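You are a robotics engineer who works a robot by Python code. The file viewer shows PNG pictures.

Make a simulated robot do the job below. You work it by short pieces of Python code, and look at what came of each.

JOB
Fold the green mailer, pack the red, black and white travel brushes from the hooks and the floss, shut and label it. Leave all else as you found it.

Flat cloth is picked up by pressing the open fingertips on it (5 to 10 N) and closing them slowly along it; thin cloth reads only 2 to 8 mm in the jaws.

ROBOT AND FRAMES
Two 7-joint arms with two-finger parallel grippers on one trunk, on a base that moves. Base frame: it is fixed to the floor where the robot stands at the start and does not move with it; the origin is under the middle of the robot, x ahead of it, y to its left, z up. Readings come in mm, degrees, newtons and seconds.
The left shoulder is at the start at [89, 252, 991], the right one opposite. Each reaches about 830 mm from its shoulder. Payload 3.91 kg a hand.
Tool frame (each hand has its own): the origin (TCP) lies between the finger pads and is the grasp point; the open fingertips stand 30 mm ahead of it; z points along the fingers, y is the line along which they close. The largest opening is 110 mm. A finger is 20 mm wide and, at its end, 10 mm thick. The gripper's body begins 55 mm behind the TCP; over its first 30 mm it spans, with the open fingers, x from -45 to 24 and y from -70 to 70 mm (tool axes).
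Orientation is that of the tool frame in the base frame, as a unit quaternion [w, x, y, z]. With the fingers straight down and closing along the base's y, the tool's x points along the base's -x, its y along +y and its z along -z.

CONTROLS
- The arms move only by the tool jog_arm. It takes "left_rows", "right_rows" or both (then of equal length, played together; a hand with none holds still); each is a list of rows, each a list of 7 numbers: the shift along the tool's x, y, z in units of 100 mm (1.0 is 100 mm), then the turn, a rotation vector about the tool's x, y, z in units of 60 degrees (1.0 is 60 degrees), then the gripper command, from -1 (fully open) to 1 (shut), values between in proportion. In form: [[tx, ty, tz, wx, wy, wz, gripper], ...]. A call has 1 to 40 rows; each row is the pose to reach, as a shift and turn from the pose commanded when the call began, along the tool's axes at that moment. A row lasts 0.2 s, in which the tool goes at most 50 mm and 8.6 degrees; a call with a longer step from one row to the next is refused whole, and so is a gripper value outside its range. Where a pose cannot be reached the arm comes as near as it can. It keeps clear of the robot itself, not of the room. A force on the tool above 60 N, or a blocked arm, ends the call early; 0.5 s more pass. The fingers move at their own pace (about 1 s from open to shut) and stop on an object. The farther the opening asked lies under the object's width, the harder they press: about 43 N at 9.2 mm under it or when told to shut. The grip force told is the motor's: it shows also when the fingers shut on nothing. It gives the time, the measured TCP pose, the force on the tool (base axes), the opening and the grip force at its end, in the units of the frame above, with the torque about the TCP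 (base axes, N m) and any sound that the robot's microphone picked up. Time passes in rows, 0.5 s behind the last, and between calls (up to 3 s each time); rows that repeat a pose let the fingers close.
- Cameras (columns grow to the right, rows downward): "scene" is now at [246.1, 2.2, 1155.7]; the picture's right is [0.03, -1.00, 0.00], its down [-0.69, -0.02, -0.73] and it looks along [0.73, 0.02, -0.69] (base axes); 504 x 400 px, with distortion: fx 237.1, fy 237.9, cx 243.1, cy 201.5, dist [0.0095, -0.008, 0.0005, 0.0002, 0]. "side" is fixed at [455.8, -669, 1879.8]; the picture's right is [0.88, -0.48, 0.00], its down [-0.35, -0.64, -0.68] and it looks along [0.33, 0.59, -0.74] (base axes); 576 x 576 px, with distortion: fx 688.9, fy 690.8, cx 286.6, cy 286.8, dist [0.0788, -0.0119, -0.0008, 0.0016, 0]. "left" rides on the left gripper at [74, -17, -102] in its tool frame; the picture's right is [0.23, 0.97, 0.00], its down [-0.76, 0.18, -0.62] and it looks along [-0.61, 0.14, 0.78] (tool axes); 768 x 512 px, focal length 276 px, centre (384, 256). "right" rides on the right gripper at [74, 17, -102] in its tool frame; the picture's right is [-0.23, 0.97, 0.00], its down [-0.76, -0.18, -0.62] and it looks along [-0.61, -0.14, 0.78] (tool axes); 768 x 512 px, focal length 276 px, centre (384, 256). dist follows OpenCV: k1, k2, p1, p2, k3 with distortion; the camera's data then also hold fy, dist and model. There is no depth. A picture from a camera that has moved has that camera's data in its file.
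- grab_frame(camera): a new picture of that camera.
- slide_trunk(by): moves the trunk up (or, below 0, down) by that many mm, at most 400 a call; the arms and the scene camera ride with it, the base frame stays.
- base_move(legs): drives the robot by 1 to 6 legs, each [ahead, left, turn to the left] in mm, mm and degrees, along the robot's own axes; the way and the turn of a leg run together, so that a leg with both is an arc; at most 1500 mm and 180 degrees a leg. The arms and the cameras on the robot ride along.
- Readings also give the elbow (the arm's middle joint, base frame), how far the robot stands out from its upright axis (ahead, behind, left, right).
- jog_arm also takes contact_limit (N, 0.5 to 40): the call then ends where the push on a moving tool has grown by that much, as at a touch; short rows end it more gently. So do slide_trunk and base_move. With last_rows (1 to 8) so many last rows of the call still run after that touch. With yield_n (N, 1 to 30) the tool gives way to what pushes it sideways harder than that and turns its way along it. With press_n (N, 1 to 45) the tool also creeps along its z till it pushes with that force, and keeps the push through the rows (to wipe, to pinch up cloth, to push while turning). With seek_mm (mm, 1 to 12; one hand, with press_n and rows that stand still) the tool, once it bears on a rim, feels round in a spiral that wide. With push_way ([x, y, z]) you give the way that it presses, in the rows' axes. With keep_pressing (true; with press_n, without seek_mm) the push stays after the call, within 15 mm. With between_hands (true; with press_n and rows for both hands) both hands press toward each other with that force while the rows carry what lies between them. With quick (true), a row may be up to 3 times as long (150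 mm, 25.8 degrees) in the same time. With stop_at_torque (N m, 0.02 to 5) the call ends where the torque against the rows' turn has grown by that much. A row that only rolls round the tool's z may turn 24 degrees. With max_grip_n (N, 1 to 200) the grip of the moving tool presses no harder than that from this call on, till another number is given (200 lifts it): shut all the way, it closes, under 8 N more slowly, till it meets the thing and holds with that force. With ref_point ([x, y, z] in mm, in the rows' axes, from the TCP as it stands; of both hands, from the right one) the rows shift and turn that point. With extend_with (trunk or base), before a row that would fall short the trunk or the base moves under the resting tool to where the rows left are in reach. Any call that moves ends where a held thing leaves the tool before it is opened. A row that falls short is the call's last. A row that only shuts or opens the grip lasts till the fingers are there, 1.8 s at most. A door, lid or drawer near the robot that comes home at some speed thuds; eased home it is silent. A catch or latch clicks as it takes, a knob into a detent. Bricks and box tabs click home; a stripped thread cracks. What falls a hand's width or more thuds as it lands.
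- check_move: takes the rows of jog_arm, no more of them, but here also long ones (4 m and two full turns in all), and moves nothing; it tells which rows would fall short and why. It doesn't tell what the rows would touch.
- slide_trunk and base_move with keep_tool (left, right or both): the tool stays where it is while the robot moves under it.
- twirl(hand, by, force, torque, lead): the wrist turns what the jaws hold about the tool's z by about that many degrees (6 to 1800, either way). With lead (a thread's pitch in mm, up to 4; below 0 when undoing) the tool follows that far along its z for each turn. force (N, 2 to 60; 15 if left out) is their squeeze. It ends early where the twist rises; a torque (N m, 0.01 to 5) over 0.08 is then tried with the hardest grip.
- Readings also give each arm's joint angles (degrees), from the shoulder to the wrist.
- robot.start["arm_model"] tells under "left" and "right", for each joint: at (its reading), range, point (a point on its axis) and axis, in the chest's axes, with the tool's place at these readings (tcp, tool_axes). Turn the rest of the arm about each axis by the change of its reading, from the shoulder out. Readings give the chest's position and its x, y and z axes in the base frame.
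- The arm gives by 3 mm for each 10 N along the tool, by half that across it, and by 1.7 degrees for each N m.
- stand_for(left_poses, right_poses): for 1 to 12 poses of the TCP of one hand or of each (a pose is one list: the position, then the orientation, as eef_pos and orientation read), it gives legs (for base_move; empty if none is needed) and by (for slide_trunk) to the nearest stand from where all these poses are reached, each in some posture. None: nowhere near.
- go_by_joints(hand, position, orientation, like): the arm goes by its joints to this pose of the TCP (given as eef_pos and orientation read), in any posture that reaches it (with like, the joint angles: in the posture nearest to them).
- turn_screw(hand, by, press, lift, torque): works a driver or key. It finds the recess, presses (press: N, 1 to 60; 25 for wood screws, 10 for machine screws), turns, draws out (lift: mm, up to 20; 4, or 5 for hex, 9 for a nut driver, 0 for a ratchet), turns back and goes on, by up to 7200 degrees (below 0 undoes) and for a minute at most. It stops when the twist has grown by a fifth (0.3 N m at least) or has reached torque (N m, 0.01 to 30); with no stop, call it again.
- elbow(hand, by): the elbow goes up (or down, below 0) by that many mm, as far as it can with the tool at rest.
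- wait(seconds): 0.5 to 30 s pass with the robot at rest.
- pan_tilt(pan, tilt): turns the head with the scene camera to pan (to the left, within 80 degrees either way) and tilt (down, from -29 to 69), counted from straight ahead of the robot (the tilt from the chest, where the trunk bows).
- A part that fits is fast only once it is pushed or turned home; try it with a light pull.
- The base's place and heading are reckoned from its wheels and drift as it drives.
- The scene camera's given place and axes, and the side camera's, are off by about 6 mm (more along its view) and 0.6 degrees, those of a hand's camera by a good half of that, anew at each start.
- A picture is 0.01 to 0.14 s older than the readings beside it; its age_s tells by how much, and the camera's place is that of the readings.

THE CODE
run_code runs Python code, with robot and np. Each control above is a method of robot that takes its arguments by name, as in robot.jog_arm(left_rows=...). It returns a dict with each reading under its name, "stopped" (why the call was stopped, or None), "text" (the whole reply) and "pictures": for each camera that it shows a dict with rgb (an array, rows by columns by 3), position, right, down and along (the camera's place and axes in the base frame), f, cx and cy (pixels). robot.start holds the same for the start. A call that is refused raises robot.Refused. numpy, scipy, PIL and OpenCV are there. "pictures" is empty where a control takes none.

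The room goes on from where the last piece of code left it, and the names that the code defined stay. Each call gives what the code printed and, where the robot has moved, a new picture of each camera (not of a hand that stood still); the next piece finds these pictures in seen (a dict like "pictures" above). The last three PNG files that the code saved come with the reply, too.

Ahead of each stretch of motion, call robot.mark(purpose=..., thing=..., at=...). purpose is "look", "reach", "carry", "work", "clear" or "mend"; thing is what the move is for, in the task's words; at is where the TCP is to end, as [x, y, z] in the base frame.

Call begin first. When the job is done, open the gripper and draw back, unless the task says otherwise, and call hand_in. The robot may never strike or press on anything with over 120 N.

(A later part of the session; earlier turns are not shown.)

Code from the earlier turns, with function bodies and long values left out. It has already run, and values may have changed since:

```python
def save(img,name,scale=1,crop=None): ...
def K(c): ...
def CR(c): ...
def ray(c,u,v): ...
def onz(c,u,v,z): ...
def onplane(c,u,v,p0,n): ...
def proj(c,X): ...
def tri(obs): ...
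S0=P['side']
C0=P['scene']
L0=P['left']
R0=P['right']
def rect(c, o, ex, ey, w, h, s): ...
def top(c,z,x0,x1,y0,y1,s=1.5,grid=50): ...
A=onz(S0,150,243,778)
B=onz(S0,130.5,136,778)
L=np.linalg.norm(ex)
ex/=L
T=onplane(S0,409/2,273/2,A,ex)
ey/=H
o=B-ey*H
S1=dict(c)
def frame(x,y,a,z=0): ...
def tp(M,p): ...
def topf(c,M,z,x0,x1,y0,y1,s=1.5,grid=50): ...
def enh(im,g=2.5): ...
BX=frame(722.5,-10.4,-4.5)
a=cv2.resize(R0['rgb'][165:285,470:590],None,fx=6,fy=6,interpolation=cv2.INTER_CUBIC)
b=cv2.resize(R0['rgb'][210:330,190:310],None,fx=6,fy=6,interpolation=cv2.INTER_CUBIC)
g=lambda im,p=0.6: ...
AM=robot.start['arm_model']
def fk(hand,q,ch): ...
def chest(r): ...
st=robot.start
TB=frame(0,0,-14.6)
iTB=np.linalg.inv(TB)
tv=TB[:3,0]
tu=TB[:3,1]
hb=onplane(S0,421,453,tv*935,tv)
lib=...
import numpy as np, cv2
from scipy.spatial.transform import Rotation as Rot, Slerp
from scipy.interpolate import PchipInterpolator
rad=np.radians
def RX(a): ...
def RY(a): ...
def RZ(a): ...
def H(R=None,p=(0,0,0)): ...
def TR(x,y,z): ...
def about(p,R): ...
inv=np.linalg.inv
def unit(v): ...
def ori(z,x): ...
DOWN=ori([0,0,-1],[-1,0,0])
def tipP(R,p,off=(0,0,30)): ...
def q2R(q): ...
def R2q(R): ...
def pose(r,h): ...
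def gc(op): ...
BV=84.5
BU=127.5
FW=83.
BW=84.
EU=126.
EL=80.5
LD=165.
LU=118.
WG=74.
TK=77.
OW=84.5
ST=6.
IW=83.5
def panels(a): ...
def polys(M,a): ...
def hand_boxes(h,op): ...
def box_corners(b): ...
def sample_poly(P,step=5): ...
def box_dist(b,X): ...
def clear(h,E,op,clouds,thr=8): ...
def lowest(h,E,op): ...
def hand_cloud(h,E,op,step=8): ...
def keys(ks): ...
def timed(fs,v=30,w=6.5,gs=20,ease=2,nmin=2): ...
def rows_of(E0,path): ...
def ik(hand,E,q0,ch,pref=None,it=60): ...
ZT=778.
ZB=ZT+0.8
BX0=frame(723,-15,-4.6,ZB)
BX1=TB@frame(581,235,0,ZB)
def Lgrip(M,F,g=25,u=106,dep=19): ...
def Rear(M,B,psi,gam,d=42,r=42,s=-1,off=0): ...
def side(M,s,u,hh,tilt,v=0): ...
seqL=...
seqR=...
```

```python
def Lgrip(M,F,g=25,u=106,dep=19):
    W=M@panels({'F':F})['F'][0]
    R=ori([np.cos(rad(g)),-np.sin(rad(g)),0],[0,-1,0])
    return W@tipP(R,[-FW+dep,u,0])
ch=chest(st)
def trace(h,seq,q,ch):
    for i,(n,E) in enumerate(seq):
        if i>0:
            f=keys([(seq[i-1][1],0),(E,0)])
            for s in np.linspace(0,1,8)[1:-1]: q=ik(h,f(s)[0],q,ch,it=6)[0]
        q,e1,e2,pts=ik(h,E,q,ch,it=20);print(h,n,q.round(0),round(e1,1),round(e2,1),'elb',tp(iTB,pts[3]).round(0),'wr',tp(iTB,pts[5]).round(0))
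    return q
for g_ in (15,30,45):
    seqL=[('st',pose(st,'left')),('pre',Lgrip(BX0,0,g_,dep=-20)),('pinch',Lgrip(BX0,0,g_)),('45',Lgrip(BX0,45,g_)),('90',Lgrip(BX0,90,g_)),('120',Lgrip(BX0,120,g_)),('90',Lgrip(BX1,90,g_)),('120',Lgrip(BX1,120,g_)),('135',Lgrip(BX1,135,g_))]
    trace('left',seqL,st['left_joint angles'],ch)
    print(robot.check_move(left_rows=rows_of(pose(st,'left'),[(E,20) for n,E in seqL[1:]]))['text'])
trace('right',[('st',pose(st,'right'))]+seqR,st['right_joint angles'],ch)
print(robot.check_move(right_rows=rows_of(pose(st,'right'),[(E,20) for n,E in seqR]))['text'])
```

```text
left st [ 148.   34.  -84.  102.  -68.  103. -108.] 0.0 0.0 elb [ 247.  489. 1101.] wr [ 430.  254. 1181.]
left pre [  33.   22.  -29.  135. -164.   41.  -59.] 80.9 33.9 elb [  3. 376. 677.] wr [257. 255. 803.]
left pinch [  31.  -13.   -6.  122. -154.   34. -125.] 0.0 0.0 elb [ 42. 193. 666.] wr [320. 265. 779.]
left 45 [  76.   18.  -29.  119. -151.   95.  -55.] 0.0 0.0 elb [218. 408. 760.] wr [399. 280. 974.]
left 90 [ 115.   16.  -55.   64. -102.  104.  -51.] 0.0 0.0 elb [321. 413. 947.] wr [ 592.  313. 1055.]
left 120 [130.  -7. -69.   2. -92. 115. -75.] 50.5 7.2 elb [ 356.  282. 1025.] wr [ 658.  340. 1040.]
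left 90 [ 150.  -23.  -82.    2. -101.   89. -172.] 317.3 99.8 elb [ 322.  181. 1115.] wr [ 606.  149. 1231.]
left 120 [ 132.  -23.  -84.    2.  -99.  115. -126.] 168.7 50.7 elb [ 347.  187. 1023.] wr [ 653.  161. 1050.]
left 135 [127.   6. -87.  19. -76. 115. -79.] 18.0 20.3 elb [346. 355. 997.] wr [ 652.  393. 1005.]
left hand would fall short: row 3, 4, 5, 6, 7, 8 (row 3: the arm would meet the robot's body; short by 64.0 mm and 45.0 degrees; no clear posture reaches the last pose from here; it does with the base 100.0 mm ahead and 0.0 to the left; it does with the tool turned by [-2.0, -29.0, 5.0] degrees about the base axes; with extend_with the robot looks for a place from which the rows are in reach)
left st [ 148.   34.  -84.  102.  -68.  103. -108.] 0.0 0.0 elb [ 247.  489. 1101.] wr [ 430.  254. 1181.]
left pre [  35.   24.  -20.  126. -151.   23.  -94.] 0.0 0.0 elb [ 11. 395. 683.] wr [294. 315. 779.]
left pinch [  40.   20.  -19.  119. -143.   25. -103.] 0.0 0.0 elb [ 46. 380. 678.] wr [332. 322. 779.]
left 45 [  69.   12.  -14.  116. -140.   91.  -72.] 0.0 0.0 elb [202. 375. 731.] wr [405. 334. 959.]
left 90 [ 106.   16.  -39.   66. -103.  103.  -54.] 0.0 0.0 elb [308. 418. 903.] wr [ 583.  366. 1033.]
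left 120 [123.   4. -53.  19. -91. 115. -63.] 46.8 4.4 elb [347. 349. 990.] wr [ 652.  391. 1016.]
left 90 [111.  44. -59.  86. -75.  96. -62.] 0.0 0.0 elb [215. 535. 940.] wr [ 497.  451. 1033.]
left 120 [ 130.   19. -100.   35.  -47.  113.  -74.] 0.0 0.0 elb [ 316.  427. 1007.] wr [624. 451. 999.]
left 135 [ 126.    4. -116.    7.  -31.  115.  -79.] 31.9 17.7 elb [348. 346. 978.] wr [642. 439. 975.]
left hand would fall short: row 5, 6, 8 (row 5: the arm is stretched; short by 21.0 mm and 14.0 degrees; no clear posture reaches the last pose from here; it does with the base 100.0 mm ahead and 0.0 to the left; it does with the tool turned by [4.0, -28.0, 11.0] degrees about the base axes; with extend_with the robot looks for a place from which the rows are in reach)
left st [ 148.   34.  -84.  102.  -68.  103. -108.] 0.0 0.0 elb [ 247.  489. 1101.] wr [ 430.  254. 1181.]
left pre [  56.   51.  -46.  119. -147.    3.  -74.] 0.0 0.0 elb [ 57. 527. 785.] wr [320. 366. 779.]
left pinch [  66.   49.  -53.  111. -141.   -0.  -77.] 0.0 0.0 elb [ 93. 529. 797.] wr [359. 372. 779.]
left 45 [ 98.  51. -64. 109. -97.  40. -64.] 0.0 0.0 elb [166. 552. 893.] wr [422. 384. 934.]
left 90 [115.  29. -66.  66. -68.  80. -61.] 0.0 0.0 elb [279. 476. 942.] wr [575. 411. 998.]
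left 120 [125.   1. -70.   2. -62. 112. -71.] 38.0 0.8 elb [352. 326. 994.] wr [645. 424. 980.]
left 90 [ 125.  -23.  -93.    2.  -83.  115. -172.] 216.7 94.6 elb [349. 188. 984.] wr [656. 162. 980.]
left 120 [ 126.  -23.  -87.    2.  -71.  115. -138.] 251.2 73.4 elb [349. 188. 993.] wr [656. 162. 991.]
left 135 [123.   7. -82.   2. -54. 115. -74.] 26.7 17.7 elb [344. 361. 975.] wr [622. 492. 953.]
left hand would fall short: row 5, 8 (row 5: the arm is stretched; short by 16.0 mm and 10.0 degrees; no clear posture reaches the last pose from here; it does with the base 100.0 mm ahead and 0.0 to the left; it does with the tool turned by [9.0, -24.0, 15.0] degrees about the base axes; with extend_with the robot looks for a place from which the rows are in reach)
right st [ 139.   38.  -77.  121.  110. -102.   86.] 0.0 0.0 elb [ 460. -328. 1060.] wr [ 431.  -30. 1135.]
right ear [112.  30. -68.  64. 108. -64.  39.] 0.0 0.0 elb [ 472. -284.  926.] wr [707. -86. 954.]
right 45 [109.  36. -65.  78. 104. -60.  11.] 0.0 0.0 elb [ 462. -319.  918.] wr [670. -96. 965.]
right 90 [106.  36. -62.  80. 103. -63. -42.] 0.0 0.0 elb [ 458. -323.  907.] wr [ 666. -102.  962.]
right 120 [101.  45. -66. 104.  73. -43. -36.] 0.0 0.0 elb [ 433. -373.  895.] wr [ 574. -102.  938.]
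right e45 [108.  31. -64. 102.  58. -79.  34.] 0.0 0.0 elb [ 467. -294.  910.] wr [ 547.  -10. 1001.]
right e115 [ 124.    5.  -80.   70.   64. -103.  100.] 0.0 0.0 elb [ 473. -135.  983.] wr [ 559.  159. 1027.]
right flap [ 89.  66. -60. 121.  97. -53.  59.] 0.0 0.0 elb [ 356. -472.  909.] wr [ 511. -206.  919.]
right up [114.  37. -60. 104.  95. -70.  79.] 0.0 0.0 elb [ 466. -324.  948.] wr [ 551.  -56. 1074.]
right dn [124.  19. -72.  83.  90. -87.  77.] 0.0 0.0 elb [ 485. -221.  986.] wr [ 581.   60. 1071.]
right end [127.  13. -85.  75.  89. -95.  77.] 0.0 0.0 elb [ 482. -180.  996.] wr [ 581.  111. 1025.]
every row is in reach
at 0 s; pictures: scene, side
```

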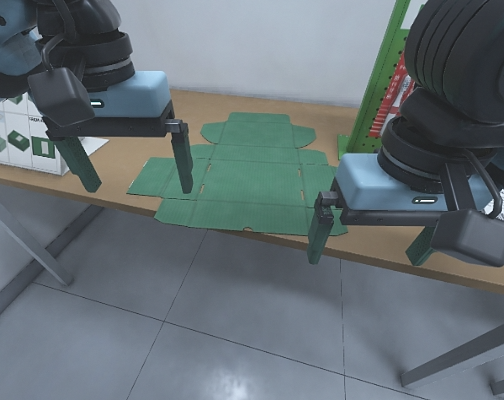

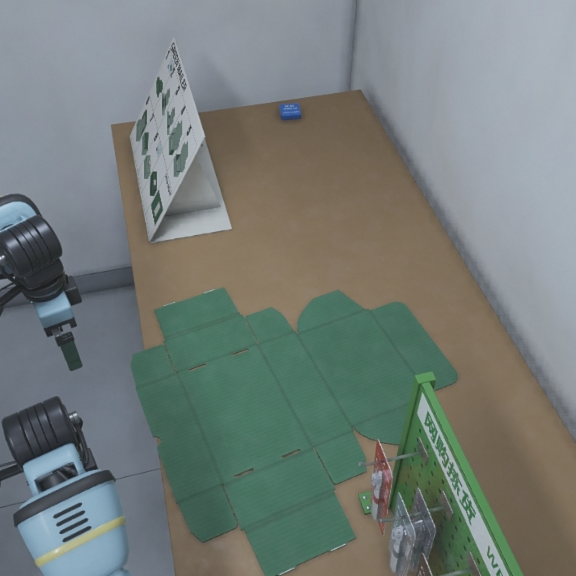

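```python
def midM(M0,M1,s):
    return H(Slerp([0,1],Rot.from_matrix([M0[:3,:3],M1[:3,:3]]))(s).as_matrix(),M0[:3,3]*(1-s)+M1[:3,3]*s)
for r_,u_ in ((30,200),(60,200),(60,160),(90,180)):
  RB=TB@frame(r_,u_,0);print('stand',r_,u_)
  for g_ in (35,45):
    seq=[Lgrip(BX0,0,g_,dep=-20),Lgrip(BX0,0,g_),Lgrip(midM(BX0,BX1,.3),30,g_),Lgrip(midM(BX0,BX1,.7),60,g_),Lgrip(BX1,90,g_),Lgrip(BX1,120,g_),Lgrip(BX1,135,g_),Lgrip(BX1,90,g_),
     side(BX1,1,200,150,20,-70),side(BX1,1,285,-15,45,-70),side(BX1,1,135,140,45,-30),side(BX1,1,124,26,0,0),side(BX1,1,175,45,30,105)]
    print(g_,robot.check_move(left_rows=rows_of(pose(st,'left'),[(inv(RB)@E,20) for E in seq]))['text'][:170])
  print('R',robot.check_move(right_rows=rows_of(pose(st,'right'),[(inv(RB)@E,20) for n,E in seqR]))['text'][:170])
```

```text
stand 30 200
35 left hand would fall short: row 1, 2, 3, 4, 5, 6, 7, 8, 9 (row 1: joint 4 at its end (1 is at the shoulder); short by 89.0 mm and 41.0 degrees; another posture of the arm
45 every row is in reach
R every row is in reach
stand 60 200
35 left hand would fall short: row 1, 2, 3, 4 (row 1: joint 4 at its end (1 is at the shoulder); short by 112.0 mm and 50.0 degrees; another posture of the arm reaches the l
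45 left hand would fall short: row 1, 2, 3, 4 (row 1: joint 4 at its end (1 is at the shoulder); short by 98.0 mm and 43.0 degrees; another posture of the arm reaches the la
R every row is in reach
stand 60 160
35 left hand would fall short: row 1, 2, 3, 4 (row 1: joint 4 at its end (1 is at the shoulder); short by 110.0 mm and 51.0 degrees; another posture of the arm reaches the l
45 left hand would fall short: row 1, 2, 3, 4 (row 1: joint 4 at its end (1 is at the shoulder); short by 97.0 mm and 45.0 degrees; another posture of the arm reaches the la
R every row is in reach
stand 90 180
35 left hand would fall short: row 1, 2, 3, 4, 5 (row 1: joint 4 at its end (1 is at the shoulder); short by 127.0 mm and 56.0 degrees; another posture of the arm reaches th
45 left hand would fall short: row 1, 2, 3, 4, 5 (row 1: joint 4 at its end (1 is at the shoulder); short by 118.0 mm and 51.0 degrees; another posture of the arm reaches th
R every row is in reach
at 0 s; pictures: scene, side
```

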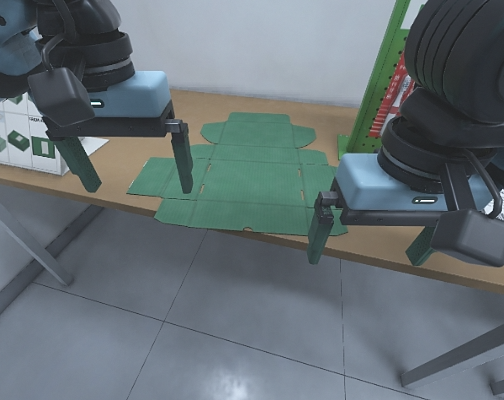

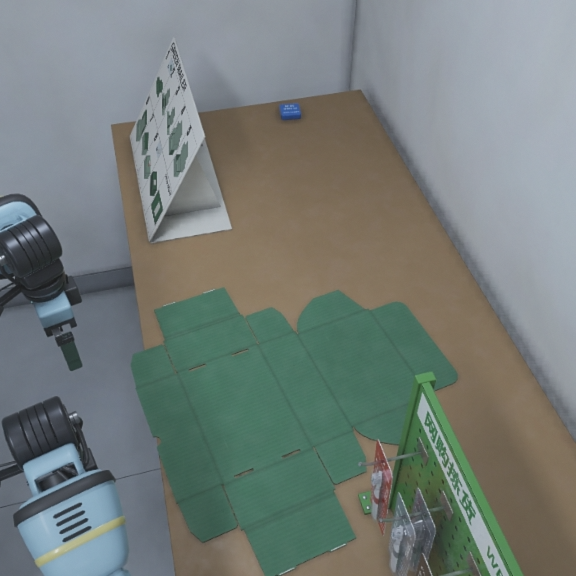

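```python
LOG=[]
def show(r,hs=('left','right')):
    global last
    if 'left_eef_pos' in r: last=r
    skip=('joint','chest','stands out','trunk travel','elbow','head pan','robot x')
    for l in r['text'].split('\n'):
        if any(s in l for s in skip): continue
        if any(l.startswith(o+'_') for o in('left','right') if o not in hs): continue
        print('  ',l)
def pics(names=('scene','side','left','right'),n=1):
    out={}
    for k in names:
        acc=[]
        for i in range(n):
            c=robot.grab_frame(camera=k)['pictures'][k];acc.append(c['rgb'].astype('f4'))
        c=dict(c);c['rgb']=np.mean(acc,0).round().astype('u1');out[k]=c
    return out
E=Lgrip(BX0,0,45,108,14)
robot.mark(purpose='reach',thing='green mailer',at=E[:3,3].tolist())
r=robot.base_move(legs=[[51,191,-14.6]]);last=r
print(r['text'])
```

```text
time: 2.2
left_eef_pos: [573.8, 191.8, 991.7]
left_orientation: [-0.001, 0.128, 0.992, 0.0]
left_wrist_force: [-0.1, -0.7, 0.9]
left_torque: [0.05, 0.02, 0.01]
left_finger_gap: 110.0
left_finger_force: 0.1
left_joint angles: [134.1, 30.7, -66.4, 102.4, -76.3, 115.2, -103.8]
left_elbow: [548.8, 466.4, 1045.7]
right_eef_pos: [435.8, -56.9, 945.0]
right_orientation: [0.0, 0.128, 0.992, -0.001]
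right_wrist_force: [-0.8, -0.4, 0.2]
right_torque: [0.03, 0.04, 0.03]
right_finger_gap: 110.0
right_finger_force: 0.1
right_joint angles: [124.5, 33.4, -60.3, 120.9, 104.4, -115.2, 90.4]
right_elbow: [339.6, -315.8, 1000.5]
trunk travel left (down, up): [-250.0, 264.0]
robot x, y, heading: [74.5, 180.1, -14.7]
stands out: [525.0, 321.0, 472.0, 487.0]
chest position: [147.2, 161.0, 1003.5]
chest axes: [[0.78, -0.2051, -0.5912], [0.254, 0.9672, -0.0005], [0.5719, -0.1498, 0.8065]]
head pan, tilt: [1.5, 43.3]
at 2 s; pictures: scene, right, left, side
```

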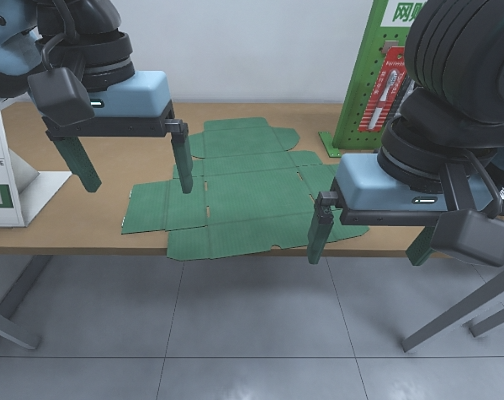

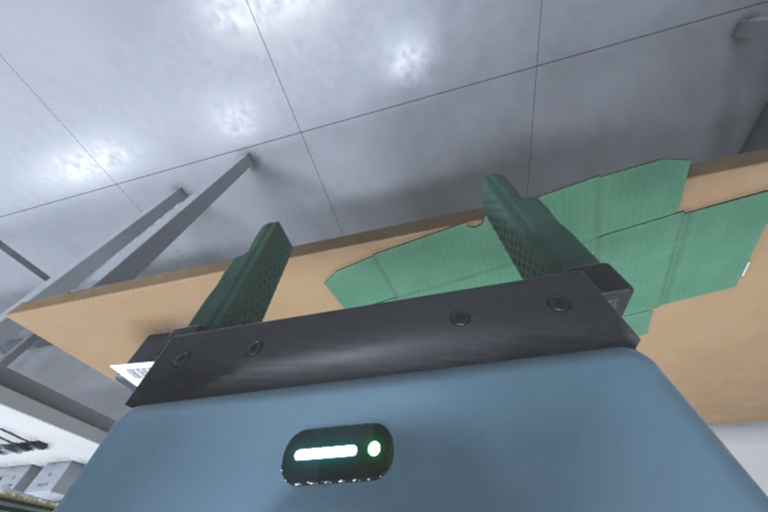

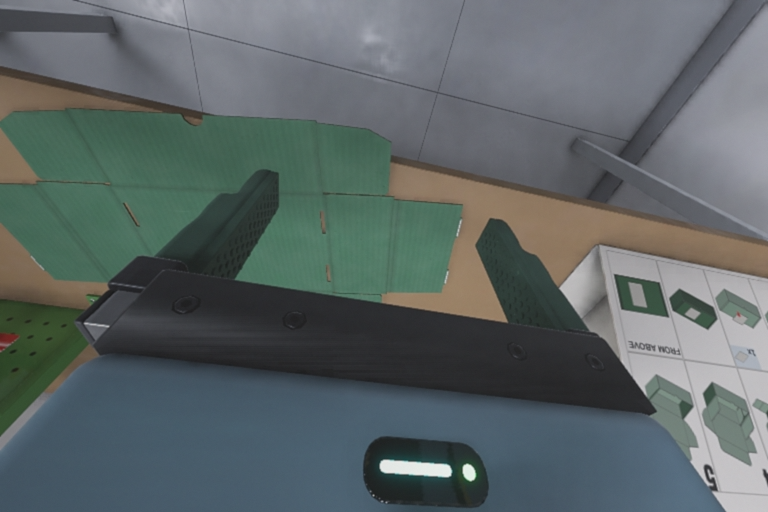

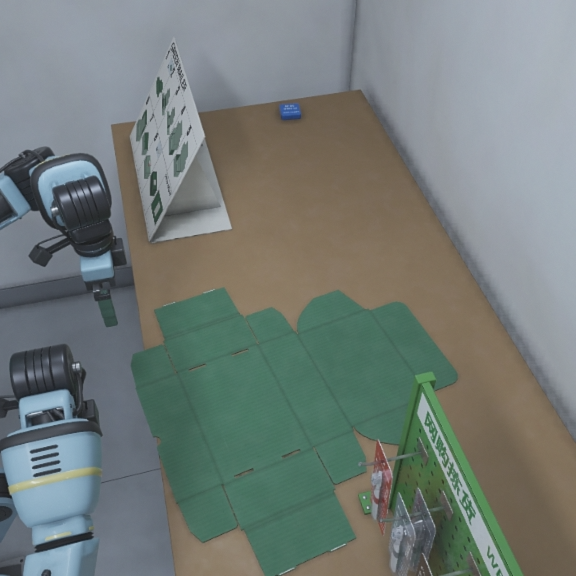

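```python
P1=pics(n=6);R1=last
save(rect(P1['left'],o-ex*10-ey*10,ex,ey,L+20,H_+20 if 'H_' in dir() else 325,3)[:,560:],'a.png')
save(np.vstack([enh(topf(P1[c],BX,779,-190,110,-320,320,2)) for c in ('left','right')]),'b.png')
save(enh(topf(P1['scene'],BX,779,-190,430,-320,320,2)),'c.png')
```

```text
at 2 s; pictures: a.png, b.png, c.png
```

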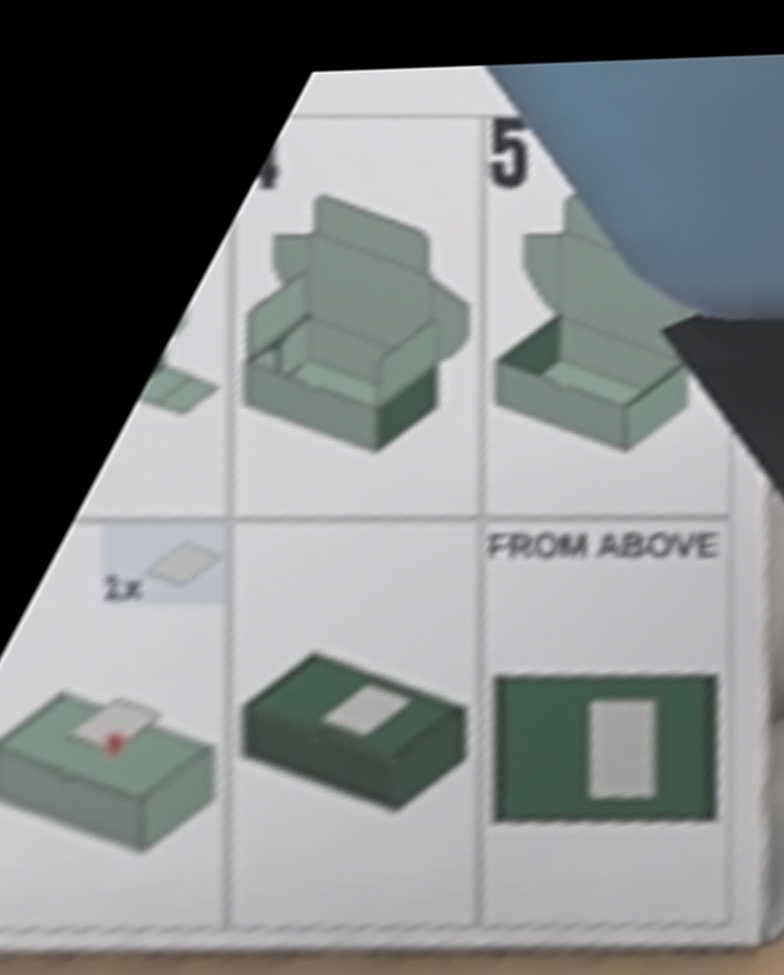

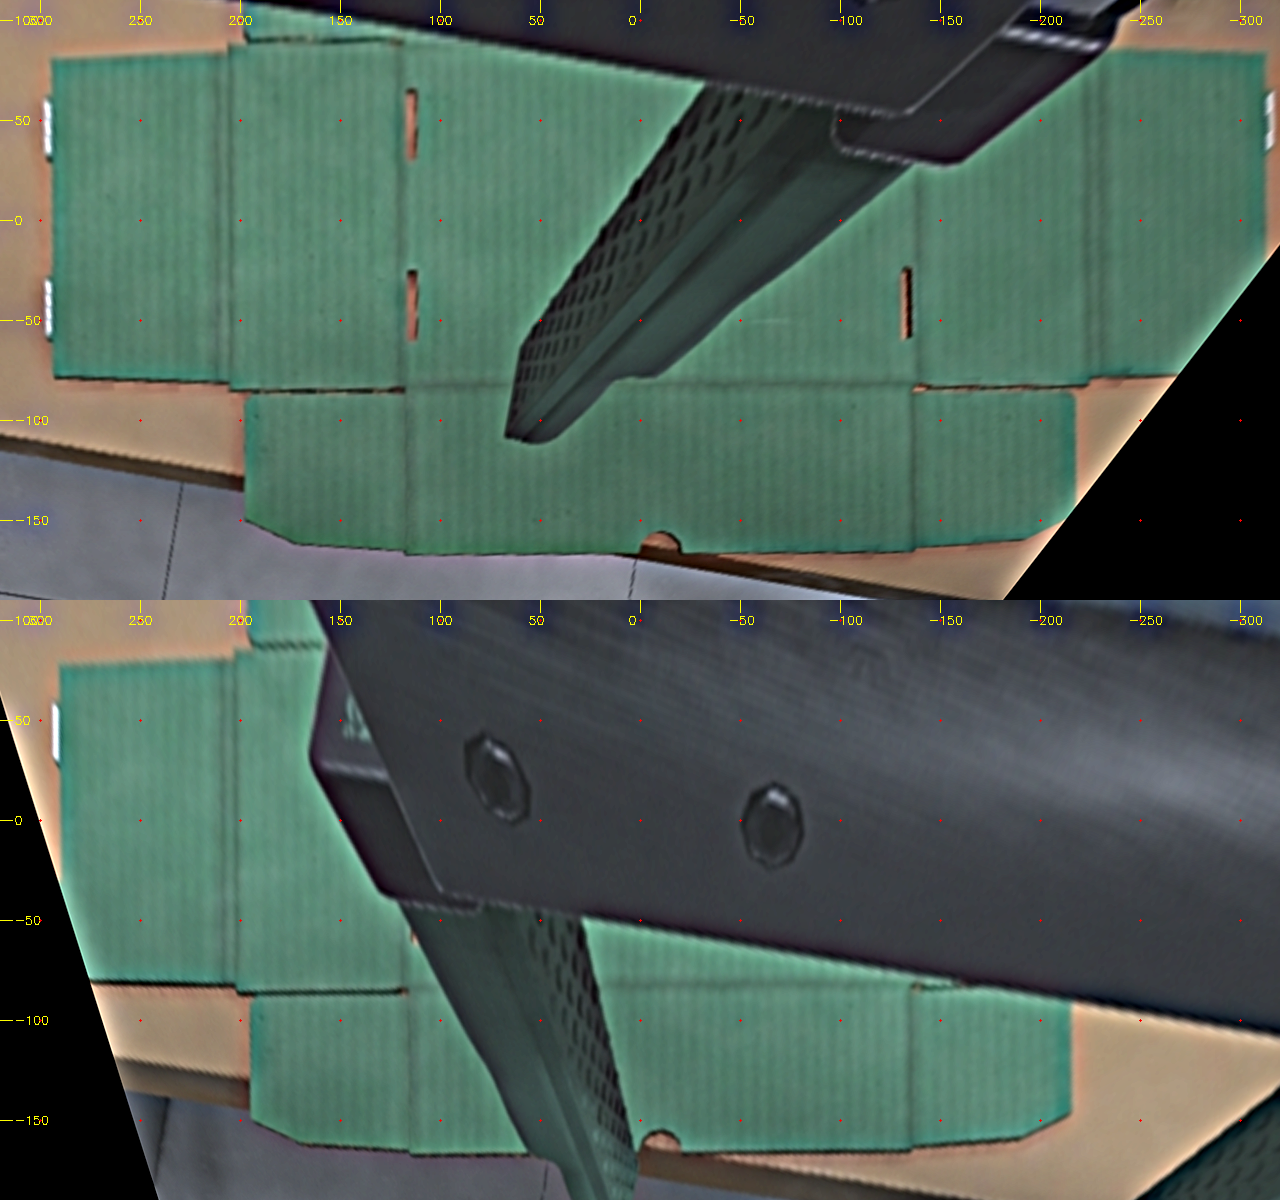

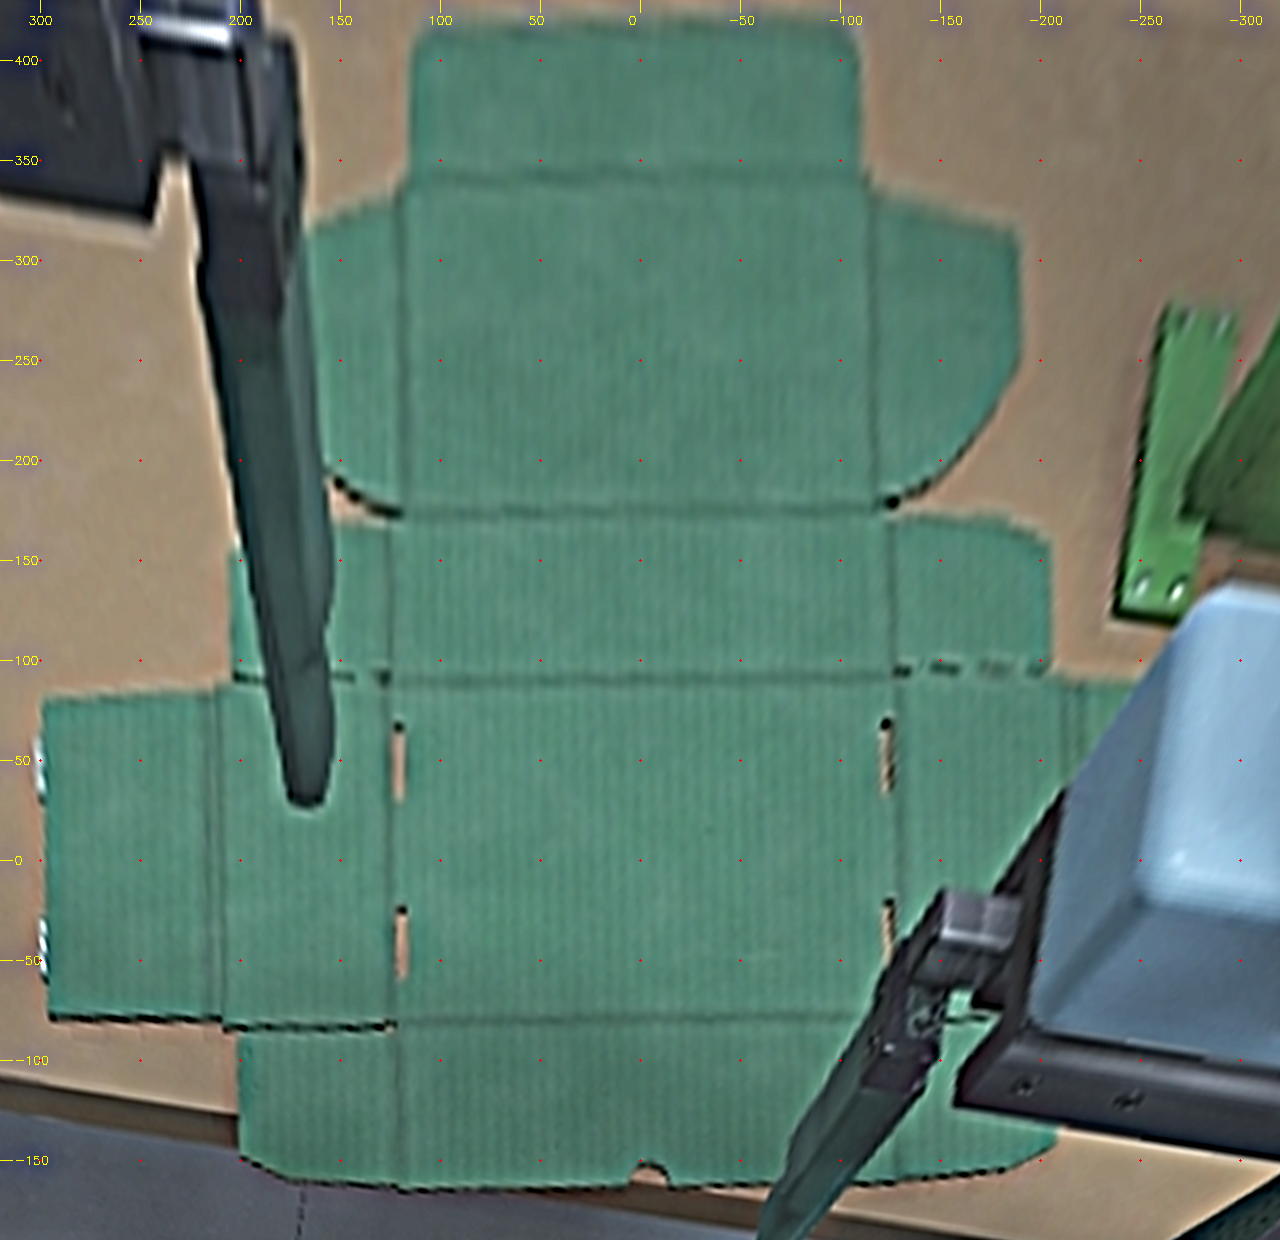

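```python
from scipy.optimize import least_squares
feat=[(45,124),(-45,124),(45,-121),(-45,-121),(-86,129),(-86,-126),(88,129),(88,-126),(-84,212),(-84,-211),(86,212),(86,-211),(-79,302),(79,302),(79,-301),
      (-160,0),(-150,207),(-150,-206),(171,120),(171,-119),(302,193),(-45,304),(45,304),(45,-303),(334,118),(404,106)]
def patch(c,v,u,hw,s=2):
    im=rect(c,tp(BX,[v+hw,u+hw,779]),-BX[:3,1],-BX[:3,0],2*hw,2*hw,s).astype('f4')
    f=(im[...,1]-im[...,0])/(im.sum(2)+30)*300+0.5*im[...,1]*100/np.median(im[...,1]+1)
    return cv2.GaussianBlur(f,(0,0),1.6)
views={'L0':(L0,'left',0,(1,-7)),'R0':(R0,'right',0,(2,-6)),'C0':(C0,'scene',0,(3,1)),'L1':(P1['left'],'left',1,(1,-10)),'R1':(P1['right'],'right',1,(1,-10)),'C1':(P1['scene'],'scene',1,(5,-2))}
OBS=[]
for i,(v,u) in enumerate(feat):
    t=patch(S1,v,u,21);OBS.append(('S',i,proj(S1,tp(BX,[v,u,779]))[0]));s_=''
    for k,(c,cam,stn,(dv,du)) in views.items():
        m=cv2.matchTemplate(patch(c,v+dv,u+du,28),t,cv2.TM_CCOEFF_NORMED)
        a,b=np.unravel_index(m.argmax(),m.shape)
        if m.max()>0.85 and 0<a<m.shape[0]-1 and 0<b<m.shape[1]-1:
            fa=a+.5*(m[a-1,b]-m[a+1,b])/(m[a-1,b]-2*m[a,b]+m[a+1,b]);fb=b+.5*(m[a,b-1]-m[a,b+1])/(m[a,b-1]-2*m[a,b]+m[a,b+1])
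            vv=v+dv+7-fa/2;uu=u+du+7-fb/2
            OBS.append((k,i,proj(c,tp(BX,[vv,uu,779]))[0]));s_+=f' {k}({vv-v:.1f},{uu-u:.1f})'
    print((v,u),s_)
def draw_hand(im,c,E,op,s,crop,col=(255,0,0)):
    for y in(-1,1):
        for pts in ([(-10,y*op/2,-30),(-10,y*op/2,30),(10,y*op/2,30),(10,y*op/2,-30)],[(-10,y*op/2,30),(-10,y*(op/2+10),30),(10,y*(op/2+10),30),(10,y*op/2,30)]):
            q=(proj(c,tp(E,np.array(pts,float)))-crop[:2]+.5)*s-.5
            cv2.polylines(im,[(q*16).astype('i4')],False,col,1,cv2.LINE_AA,4)
def zoom(c,crop,s,p=0.7):
    im=c['rgb'][crop[1]:crop[3],crop[0]:crop[2]];im=cv2.resize(im,None,fx=s,fy=s,interpolation=cv2.INTER_CUBIC);return (255*(im/255.)**p).astype('u1')
ims=[]
for h,cr in(('right',(470,165,530,225)),('right',(245,205,305,265)),('left',(235,160,295,220)),('left',(465,205,525,265))):
    im=zoom(P1[h],cr,6);draw_hand(im,P1[h],pose(R1,h),110,6,np.array(cr));ims.append(im)
r1=np.hstack(ims);ims=[]
for h,cr in(('left',(70,160,115,205)),('left',(165,160,210,205)),('right',(295,230,340,275)),('right',(395,230,440,275))):
    im=zoom(P1['scene'],cr,8);draw_hand(im,P1['scene'],pose(R1,h),110,8,np.array(cr));ims.append(im)
r2=np.hstack(ims);ims=[]
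for c,r_,cr in((S1,st,(50,335,95,380)),(P1['side'],R1,(85,290,130,335))):
    im=zoom(c,cr,8);draw_hand(im,c,pose(r_,'left'),110,8,np.array(cr));ims+=[im,zoom(c,cr,8)]
save(np.vstack([r1,r2,np.hstack(ims)]),'a.png')
```

```text
(45, 124)  C0(2.2,0.6) L1(2.1,-10.0) C1(3.7,-3.2)
(-45, 124)  L0(2.2,-8.3) C0(2.0,-1.1) L1(0.8,-10.5) C1(2.8,-5.1)
(45, -121)  C0(4.7,1.4) C1(6.1,-2.3)
(-45, -121)  L0(2.4,-9.7) C0(5.3,0.2) L1(3.3,-12.0)
(-86, 129)  L0(2.3,-8.8) C0(1.2,-2.0) L1(1.1,-10.4) C1(2.9,-6.0)
(-86, -126)  L0(3.3,-8.7) L1(2.5,-11.7)
(88, 129) 
(88, -126) 
(-84, 212)  L0(1.9,-7.8) R0(2.5,-7.1) C0(1.4,-2.0) L1(0.3,-9.7) R1(-0.7,-12.2) C1(2.3,-6.1)
(-84, -211)  L0(3.8,-10.8) L1(3.4,-13.6)
(86, 212)  L1(0.9,-8.7) R1(-1.7,-10.9) C1(2.2,-2.1)
(86, -211)  C0(5.7,3.4) C1(7.2,-0.8)
(-79, 302)  L0(2.0,-7.4) R0(3.0,-8.9) C0(1.6,-2.0) L1(0.1,-9.3) C1(1.5,-6.3)
(79, 302)  R0(3.1,-6.5) C0(1.7,0.9) L1(1.3,-8.5) R1(-1.9,-12.3) C1(1.7,-3.7)
(79, -301)  L0(4.9,-10.3) L1(4.6,-12.9)
(-160, 0)  C0(1.1,-2.3) L1(0.5,-12.3) R1(0.0,-13.7) C1(3.0,-6.0)
(-150, 207)  L0(0.9,-8.2) R0(2.9,-7.6) C0(0.8,-3.6) L1(-1.8,-11.6) R1(-0.1,-13.2) C1(2.3,-7.9)
(-150, -206)  L0(3.4,-11.0) R0(4.3,-7.7) C0(3.8,0.9) R1(3.4,-11.2)
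(171, 120)  C0(3.8,4.2) C1(4.1,-1.5)
(171, -119)  C0(5.6,2.6) C1(7.9,-0.5)
(302, 193)  C0(5.8,4.2)
(-45, 304)  L0(2.3,-7.3) R0(2.9,-7.4) C0(2.1,-1.5) L1(0.4,-9.3) C1(1.3,-6.2)
(45, 304)  R0(3.9,-6.6) C0(1.1,0.5) L1(1.5,-8.7) R1(2.3,-13.1) C1(2.7,-4.3)
(45, -303)  L0(5.9,-10.5) L1(4.0,-13.4) C1(6.5,1.4)
(334, 118)  C0(2.5,5.6) C1(4.9,1.5)
(404, 106)  C0(6.9,5.0) C1(7.4,1.1)
at 2 s; pictures: a.png
```

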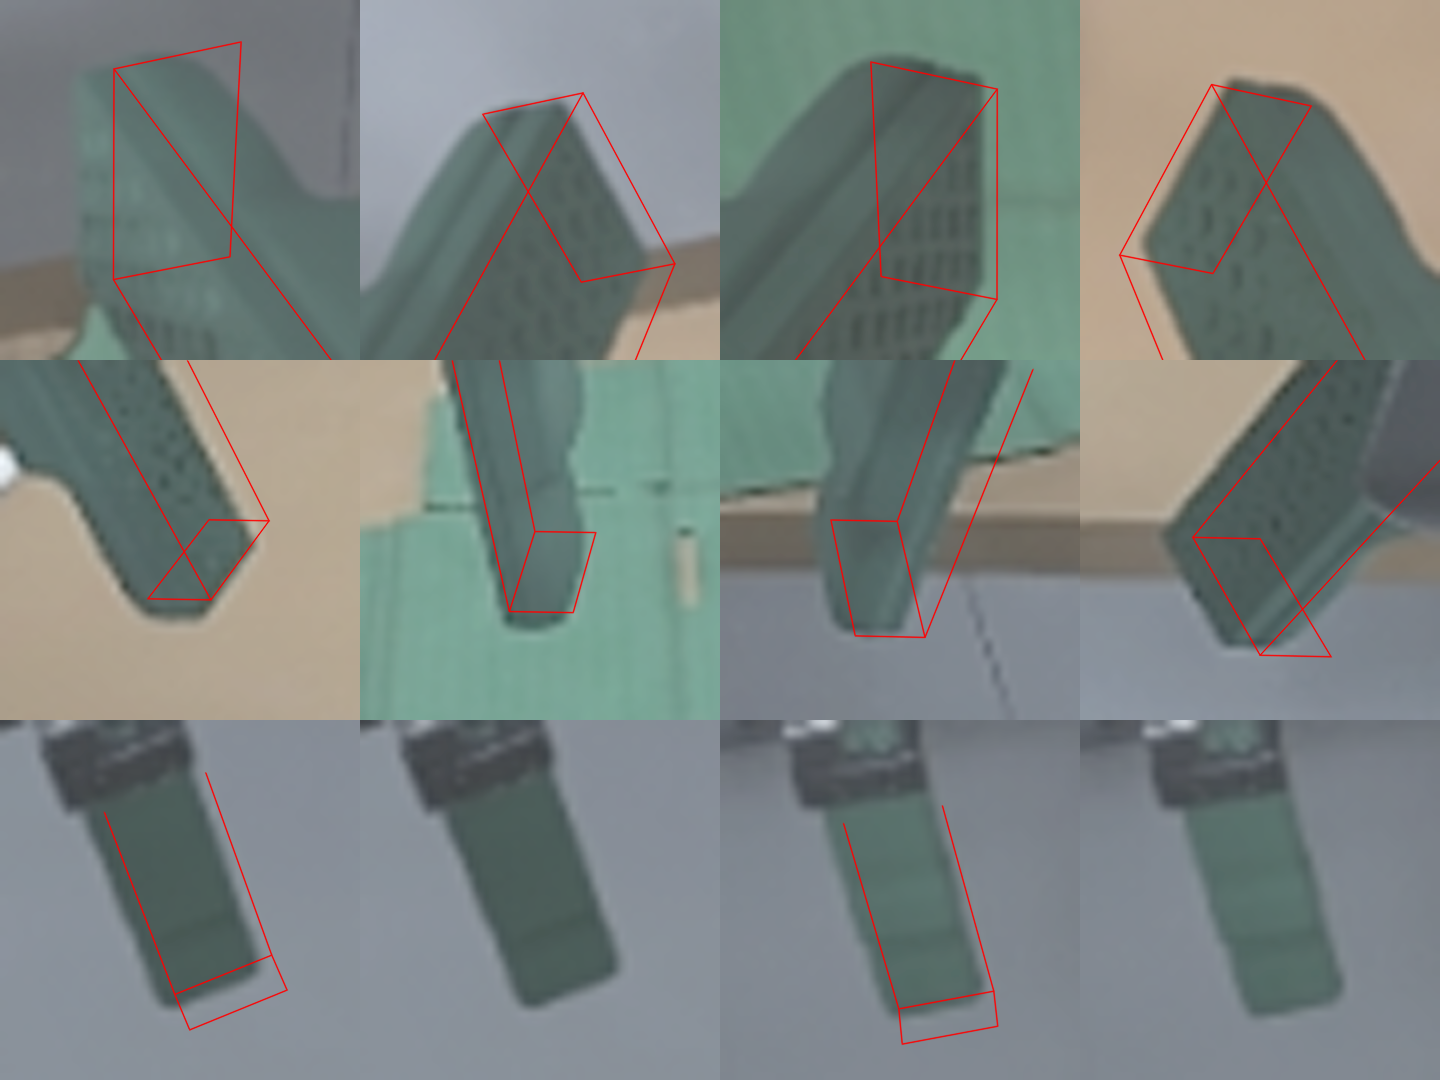

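```python
def zp(cr,s,x,y): return np.array([cr[0]+(x+.5)/s-.5,cr[1]+(y+.5)/s-.5])
FT=[('R1','right',(10,55,30),zp((470,165),6,75,75)),('R1','right',(-10,55,30),zp((470,165),6,80,277)),
('R1','right',(10,-55,30),zp((245,205),6,200,98)),('R1','right',(-10,-55,30),zp((245,205),6,290,258)),
('L1','left',(10,-55,30),zp((235,160),6,262,78)),('L1','left',(-10,-55,30),zp((235,160),6,262,288)),
('L1','left',(10,55,30),zp((465,205),6,150,78)),('L1','left',(-10,55,30),zp((465,205),6,62,243)),
('C1','left',(-10,55,30),zp((70,160),8,255,185)),('C1','left',(10,55,30),zp((70,160),8,205,258)),('C1','left',(10,-55,30),zp((165,160),8,145,268)),
('C1','right',(10,55,30),zp((295,230),8,180,275)),('C1','right',(-10,-55,30),zp((395,230),8,80,175)),('C1','right',(10,-55,30),zp((395,230),8,142,285))]
def camM(c): return H(CR(c).T,c['position'])
def withM(c,M):
    d=dict(c);d['right'],d['down'],d['along']=M[:3,0],M[:3,1],M[:3,2];d['position']=M[:3,3];return d
def dM(p): return H(Rot.from_rotvec(rad(p[3:6])).as_matrix(),p[:3])
def orth(M):
    M=M.copy();M[:3,:3]=Rot.from_matrix(M[:3,:3]).as_matrix();return M
CN=['left','right','scene','side']
def unpack(x):
    cal={n:dM(x[6*i:6*i+6]) for i,n in enumerate(CN)}
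    D=about([74,180,0],RZ(x[26]))@TR(x[24],x[25],0)  # stand 0 frame -> present frame
    return cal,D,x[27],x[28:].reshape(-1,2)
def cams(cal,D):
    o={k:withM(c,(D if s==0 else np.eye(4))@orth(camM(c))@cal[n]) for k,(c,n,s,_) in views.items()}
    o['S']=withM(S1,D@orth(camM(S1))@cal['side']);return o
def resid(x):
    cal,D,z,F=unpack(x);cs=cams(cal,D);r=[]
    X=tp(BX,np.c_[F,np.full(len(F),z)])
    for k,i,uv in OBS: r+=list((proj(cs[k],X[i])[0]-uv)/(0.35 if k[0] in'CS' else 0.6))
    for k,h,p,uv in FT: r+=list((proj(cs[k],tp(pose(R1,h),p))[0]-uv)/(0.8 if k[0]=='C' else 0.8))
    r+=list((proj(cs['S'],tp(D@pose(st,'left'),(0,-63,29)))[0]-zp((50,335),8,213,273))/.8)
    r+=list((proj(cs['S'],tp(pose(R1,'left'),(0,-63,29)))[0]-zp((85,290),8,217,290))/.8)
    for i,n in enumerate(CN):
        s=(2.2,.25) if i<2 else (4,.4)
        r+=list(x[6*i:6*i+3]/s[0])+list(x[6*i+3:6*i+6]/s[1])
    r+=[x[24]/4,x[25]/4,x[26]/.3]+list((F-np.array(feat)).ravel()/100)
    return np.array(r)
x0=np.r_[np.zeros(27),779,np.array(feat,float).ravel()]
sol=least_squares(resid,x0,loss='soft_l1');x=sol.x
np.set_printoptions(precision=2)
print(x[:24].reshape(4,6),x[24:28],np.sqrt(np.mean(sol.fun**2)))
CAL,DR,zz,F=unpack(x)
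for f,g_ in zip(feat,F): print(f,g_)
print(sol.fun[2*len(OBS):2*len(OBS)+32].round(1))
```

```text
[[-0.07 -0.04  3.37 -0.13 -0.07  0.13]
 [ 2.92  0.44 -1.17  0.12 -0.11  0.13]
 [-2.04 -3.34 -3.01 -0.33  0.77  0.26]
 [ 1.41 -2.53  0.25 -0.25  0.08 -0.11]] [ -0.58  -3.37   0.09 780.98] 0.6351969337905722
(45, 124) [ 45.8  114.68]
(-45, 124) [-44.06 114.1 ]
(45, -121) [  46.63 -129.09]
(-45, -121) [ -43.   -129.25]
(-86, 129) [-84.73 118.96]
(-86, -126) [ -83.87 -133.64]
(88, 129) [ 88.57 119.6 ]
(88, -126) [  89.44 -133.77]
(-84, 212) [-83.13 201.64]
(-84, -211) [ -81.66 -218.86]
(86, 212) [ 85.8  202.37]
(86, -211) [  87.85 -218.32]
(-79, 302) [-77.77 290.69]
(79, 302) [ 78.83 291.2 ]
(79, -301) [  80.91 -308.04]
(-160, 0) [-158.86   -9.47]
(-150, 207) [-149.17  195.77]
(-150, -206) [-147.67 -213.85]
(171, 120) [171.27 111.2 ]
(171, -119) [ 172.39 -126.71]
(302, 193) [301.52 183.44]
(-45, 304) [-44.07 292.79]
(45, 304) [ 45.77 292.95]
(45, -303) [  47.03 -309.95]
(334, 118) [333.41 109.61]
(404, 106) [403.34  96.99]
[-0.1 -1.2 -0.4  0.3 -0.3 -0.7  0.4  1.2  0.1 -0.7  0.5  0.6 -0.4 -0.8 -1.8  1.2  0.1 -1.5 -0.9 -0.4 -0.9 -0.6  0.8  0.4 -0.8 -0.2 -0.3  0.6  0.8 -1.3 -1.
 -1.5]
at 2 s; pictures: none, as the robot has not moved
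```

```python
np.set_printoptions(precision=1)
BV=84.;BU=126.7;FW=82.5;BW=83.5;EU=125.;EL=80.;LD=164.;LU=117.3;WG=73.5;TK=76.5;OW=84.;ST=6.;IW=83.
SIDE_D=DR.copy()
def calib(c,n):
    return withM(c,(SIDE_D if n=='side' else np.eye(4))@orth(camM(c))@CAL[n])
def look(names=('scene','side','left','right'),n=3):
    return {k:calib(c,k) for k,c in pics(names,n).items()}
ZB=780.2;ZT=779.5
BX0=BX@frame(1.2,-8.2,0.2,ZB)
cl=calib(P1['left'],'left');cs_=calib(P1['scene'],'scene')
print('table edge',[tp(iTB,onz(c,u,v,ZT)) for c,u,v in[(cs_,20,247.3),(cs_,150,248.2),(cs_,390,250.7),(calib(P1['side'],'side'),111.3,125),(calib(P1['side'],'side'),174.7,575)]])
CMD={h:pose(last,h) for h in('left','right')};OP={'left':110.,'right':110.}
def go(fs,v=30,w=6.5,gs=20,ease=2,hold=0,base='meas',check=True,dry=False,quiet=False,**kw):
    global last
    paths,ss=timed(fs,v,w,gs,ease)
    for h in paths: paths[h]+= [paths[h][-1]]*hold
    n=len(next(iter(paths.values())))
    for h in paths:
        b=base[h] if isinstance(base,dict) else base
        if b=='meas': CMD[h]=pose(last,h)
    if n>40 and not dry: raise Exception(f'{n} rows')
    args={h+'_rows':rows_of(CMD[h],p[::1 if n<=40 else 2]) for h,p in paths.items()}
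    if check or dry:
        t=robot.check_move(**args)['text']
        if dry: print(n,'rows;',t[:300]);return paths
        if 'every row' not in t: raise Exception(t)
    r=robot.jog_arm(**args,**kw);last=r
    for h,p in paths.items():
        OP[h]=p[-1][1]
        CMD[h]=pose(r,h) if r['stopped'] else p[-1][0]
        D=inv(p[-1][0])@pose(r,h)
        print(h,n,'rows; off target (tool)',D[:3,3],np.degrees(Rot.from_matrix(D[:3,:3]).as_rotvec()),'q',np.round(r[h+'_joint angles']))
    if not quiet: show(r,tuple(paths))
    return r
def cur(h): return (pose(last,h),OP[h])
def clouds(M,a,skip=()): return {k:sample_poly(p,6) for k,p in polys(M,a).items() if k not in skip}
TABLE=tp(TB,np.array(np.meshgrid(np.arange(543,900,8.),np.arange(-300,800,8.),[ZT])).reshape(3,-1).T)
def sweep(h,f,cl,n=12,thr=8):
    for s in np.linspace(0,1,n):
        E,op=f(s);c=clear(h,E,max(op,0),cl(s) if callable(cl) else cl,thr)
        if c: print(round(s,2),c)
GAM=45
pre=Lgrip(BX0,0,GAM,108,14)@TR(0,0,-45)
mid=Lgrip(BX0,0,GAM,108,14)@TR(0,0,-65);mid=H(Slerp([0,1],Rot.from_matrix([pose(last,'left')[:3,:3],mid[:3,:3]]))(.7).as_matrix(),mid[:3,3]+[0,0,45])
f=keys([cur('left'),(mid,60),(pre,36)])
sweep('left',f,{**clouds(BX0,{}),'table':TABLE},thr=15)
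go({'left':f},v=35,w=7,dry=True);
```

```text
table edge [array([538.8, 625.7, 779.5]), array([540.3, 376.4, 779.5]), array([541.8, -83.6, 779.5]), array([ 543.1, 1133.1,  779.5]), array([ 544.7, -102.5,  779.5])]
17 rows; left hand would fall short: row 9, 10, 11, 12, 13, 14, 15, 16, 17 (row 9: joint 4 at its end (1 is at the shoulder); short by 5.0 mm and 2.0 degrees; another posture of the arm reaches the last pose; with extend_with the robot looks for a place from which the rows are in reach)
at 2 s; pictures: scene, side
```

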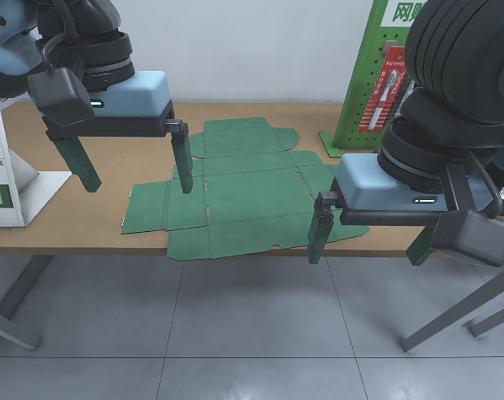

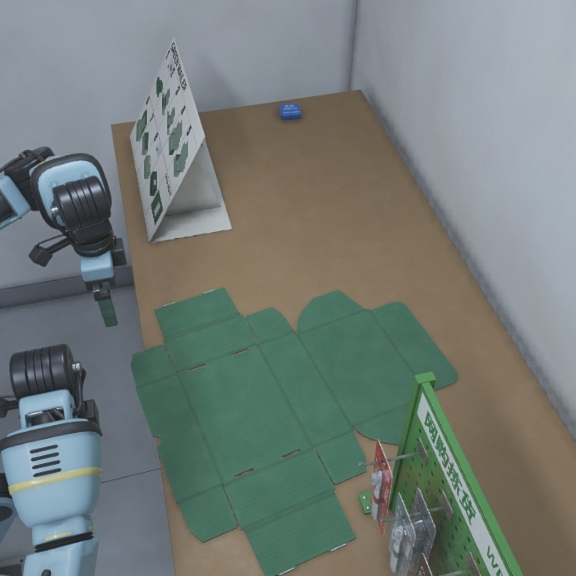

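```python
ch=chest(last);SH={'left':tp(ch,[20,252,0]),'right':tp(ch,[20,-252,0])}
def wd(h,f,n=9): return np.array([np.linalg.norm(tp(f(s)[0],[0,0,-190])-SH[h]) for s in np.linspace(0,1,n)]).round(0)
def slerp(A,B,s): return Slerp([0,1],Rot.from_matrix([A[:3,:3],B[:3,:3]]))(s).as_matrix()
for GAM,back,fr,dz,du in ((45,36,.55,25,0),(50,40,.55,30,20),(55,42,.55,30,20),(50,40,.4,30,30)):
    pre=Lgrip(BX0,0,GAM,108,13)@TR(0,0,-back)
    mid=tipP(slerp(pose(last,'left'),pre,fr),tp(pre,[0,0,30])+[0,0,dz+20]+du*tu-8*tv)
    f=keys([cur('left'),(mid,55),(pre,36)])
    print(GAM,wd('left',f));sweep('left',f,{**clouds(BX0,{}),'table':TABLE},thr=8)
    go({'left':f},v=35,w=7,dry=True);
```

```text
45 [448. 400. 354. 313. 282. 266. 263. 275. 300.]
17 rows; every row is in reach
50 [448. 400. 354. 314. 285. 269. 266. 279. 304.]
17 rows; every row is in reach
55 [448. 402. 358. 321. 294. 279. 277. 289. 312.]
17 rows; every row is in reach
50 [448. 400. 357. 321. 295. 277. 272. 282. 304.]
17 rows; every row is in reach
at 2 s; pictures: scene, side
```

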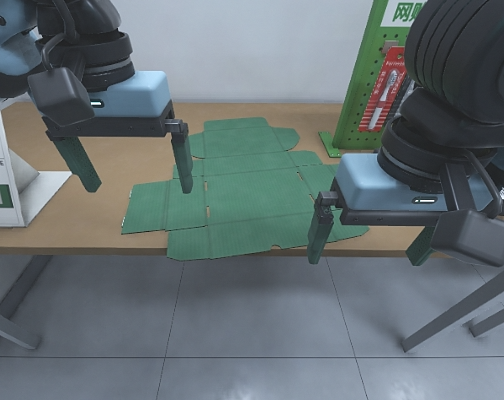

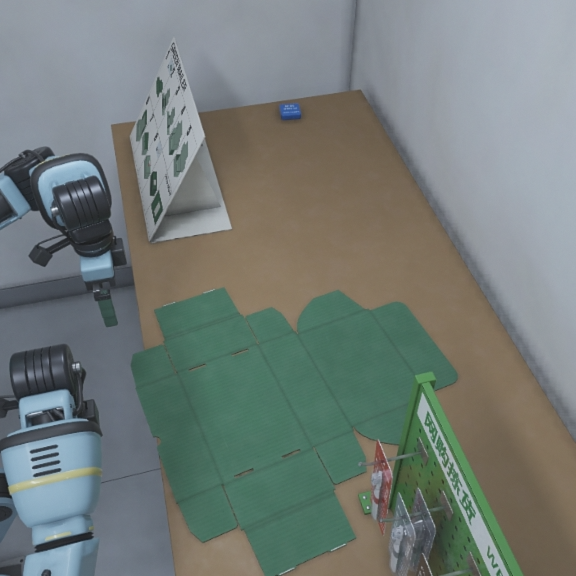

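```python
GAM=45
pre=Lgrip(BX0,0,GAM,108,13)@TR(0,0,-38)
mid=tipP(slerp(pose(last,'left'),pre,.55),tp(pre,[0,0,30])+[0,0,45]-10*tv+8*tu)
f=keys([cur('left'),(mid,55),(pre,36)])
sweep('left',f,{**clouds(BX0,{}),'table':TABLE},thr=8)
robot.mark(purpose='reach',thing='front wall of the green mailer',at=Lgrip(BX0,0,GAM,108,13)[:3,3].tolist())
go({'left':f},v=35,w=7);
def overlay(c,M,a,s=2,crop=None,hands=(),p=0.8,only=None,col=(255,255,0)):
    crop=crop or (0,0,c['rgb'].shape[1],c['rgb'].shape[0]);im=zoom(c,crop,s,p)
    if M is not None:
      for k,Pn in polys(M,a).items():
        if only and k not in only: continue
        for i in range(len(Pn)):
            X=Pn[i]+(Pn[(i+1)%len(Pn)]-Pn[i])*np.linspace(0,1,12)[:,None]
            Y=(X-c['position'])@CR(c).T;X=X[(Y[:,2]>15)&(np.hypot(Y[:,0],Y[:,1])<2*Y[:,2])]
            if len(X)>1:
                q=(proj(c,X)-crop[:2]+.5)*s-.5;cv2.polylines(im,[(q*16).astype('i4')],False,col,1,cv2.LINE_AA,4)
    for h in hands: draw_hand(im,c,pose(last,h),last[h+'_finger_gap'],s,np.array(crop))
    return im
V=look()
save(overlay(V['left'],BX0,{},2,hands=['left']),'a.png');save(overlay(V['scene'],BX0,{},3,hands=['left']),'b.png')
```

```text
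left 17 rows; off target (tool) [-1.1  1.8 -1. ] [ 0.1 -0.   0.2] q [  24.   20.  -23.  135. -164.   25.  -92.]
   time: 6.2
   left_eef_pos: [533.9, 153.6, 778.4]
   left_orientation: [0.247, -0.245, 0.663, -0.663]
   left_wrist_force: [0.0, -0.6, 0.4]
   left_torque: [0.03, 0.0, -0.02]
   left_finger_gap: 35.8
   left_finger_force: 0.2
at 6 s; pictures: scene, left, side, a.png, b.png
```

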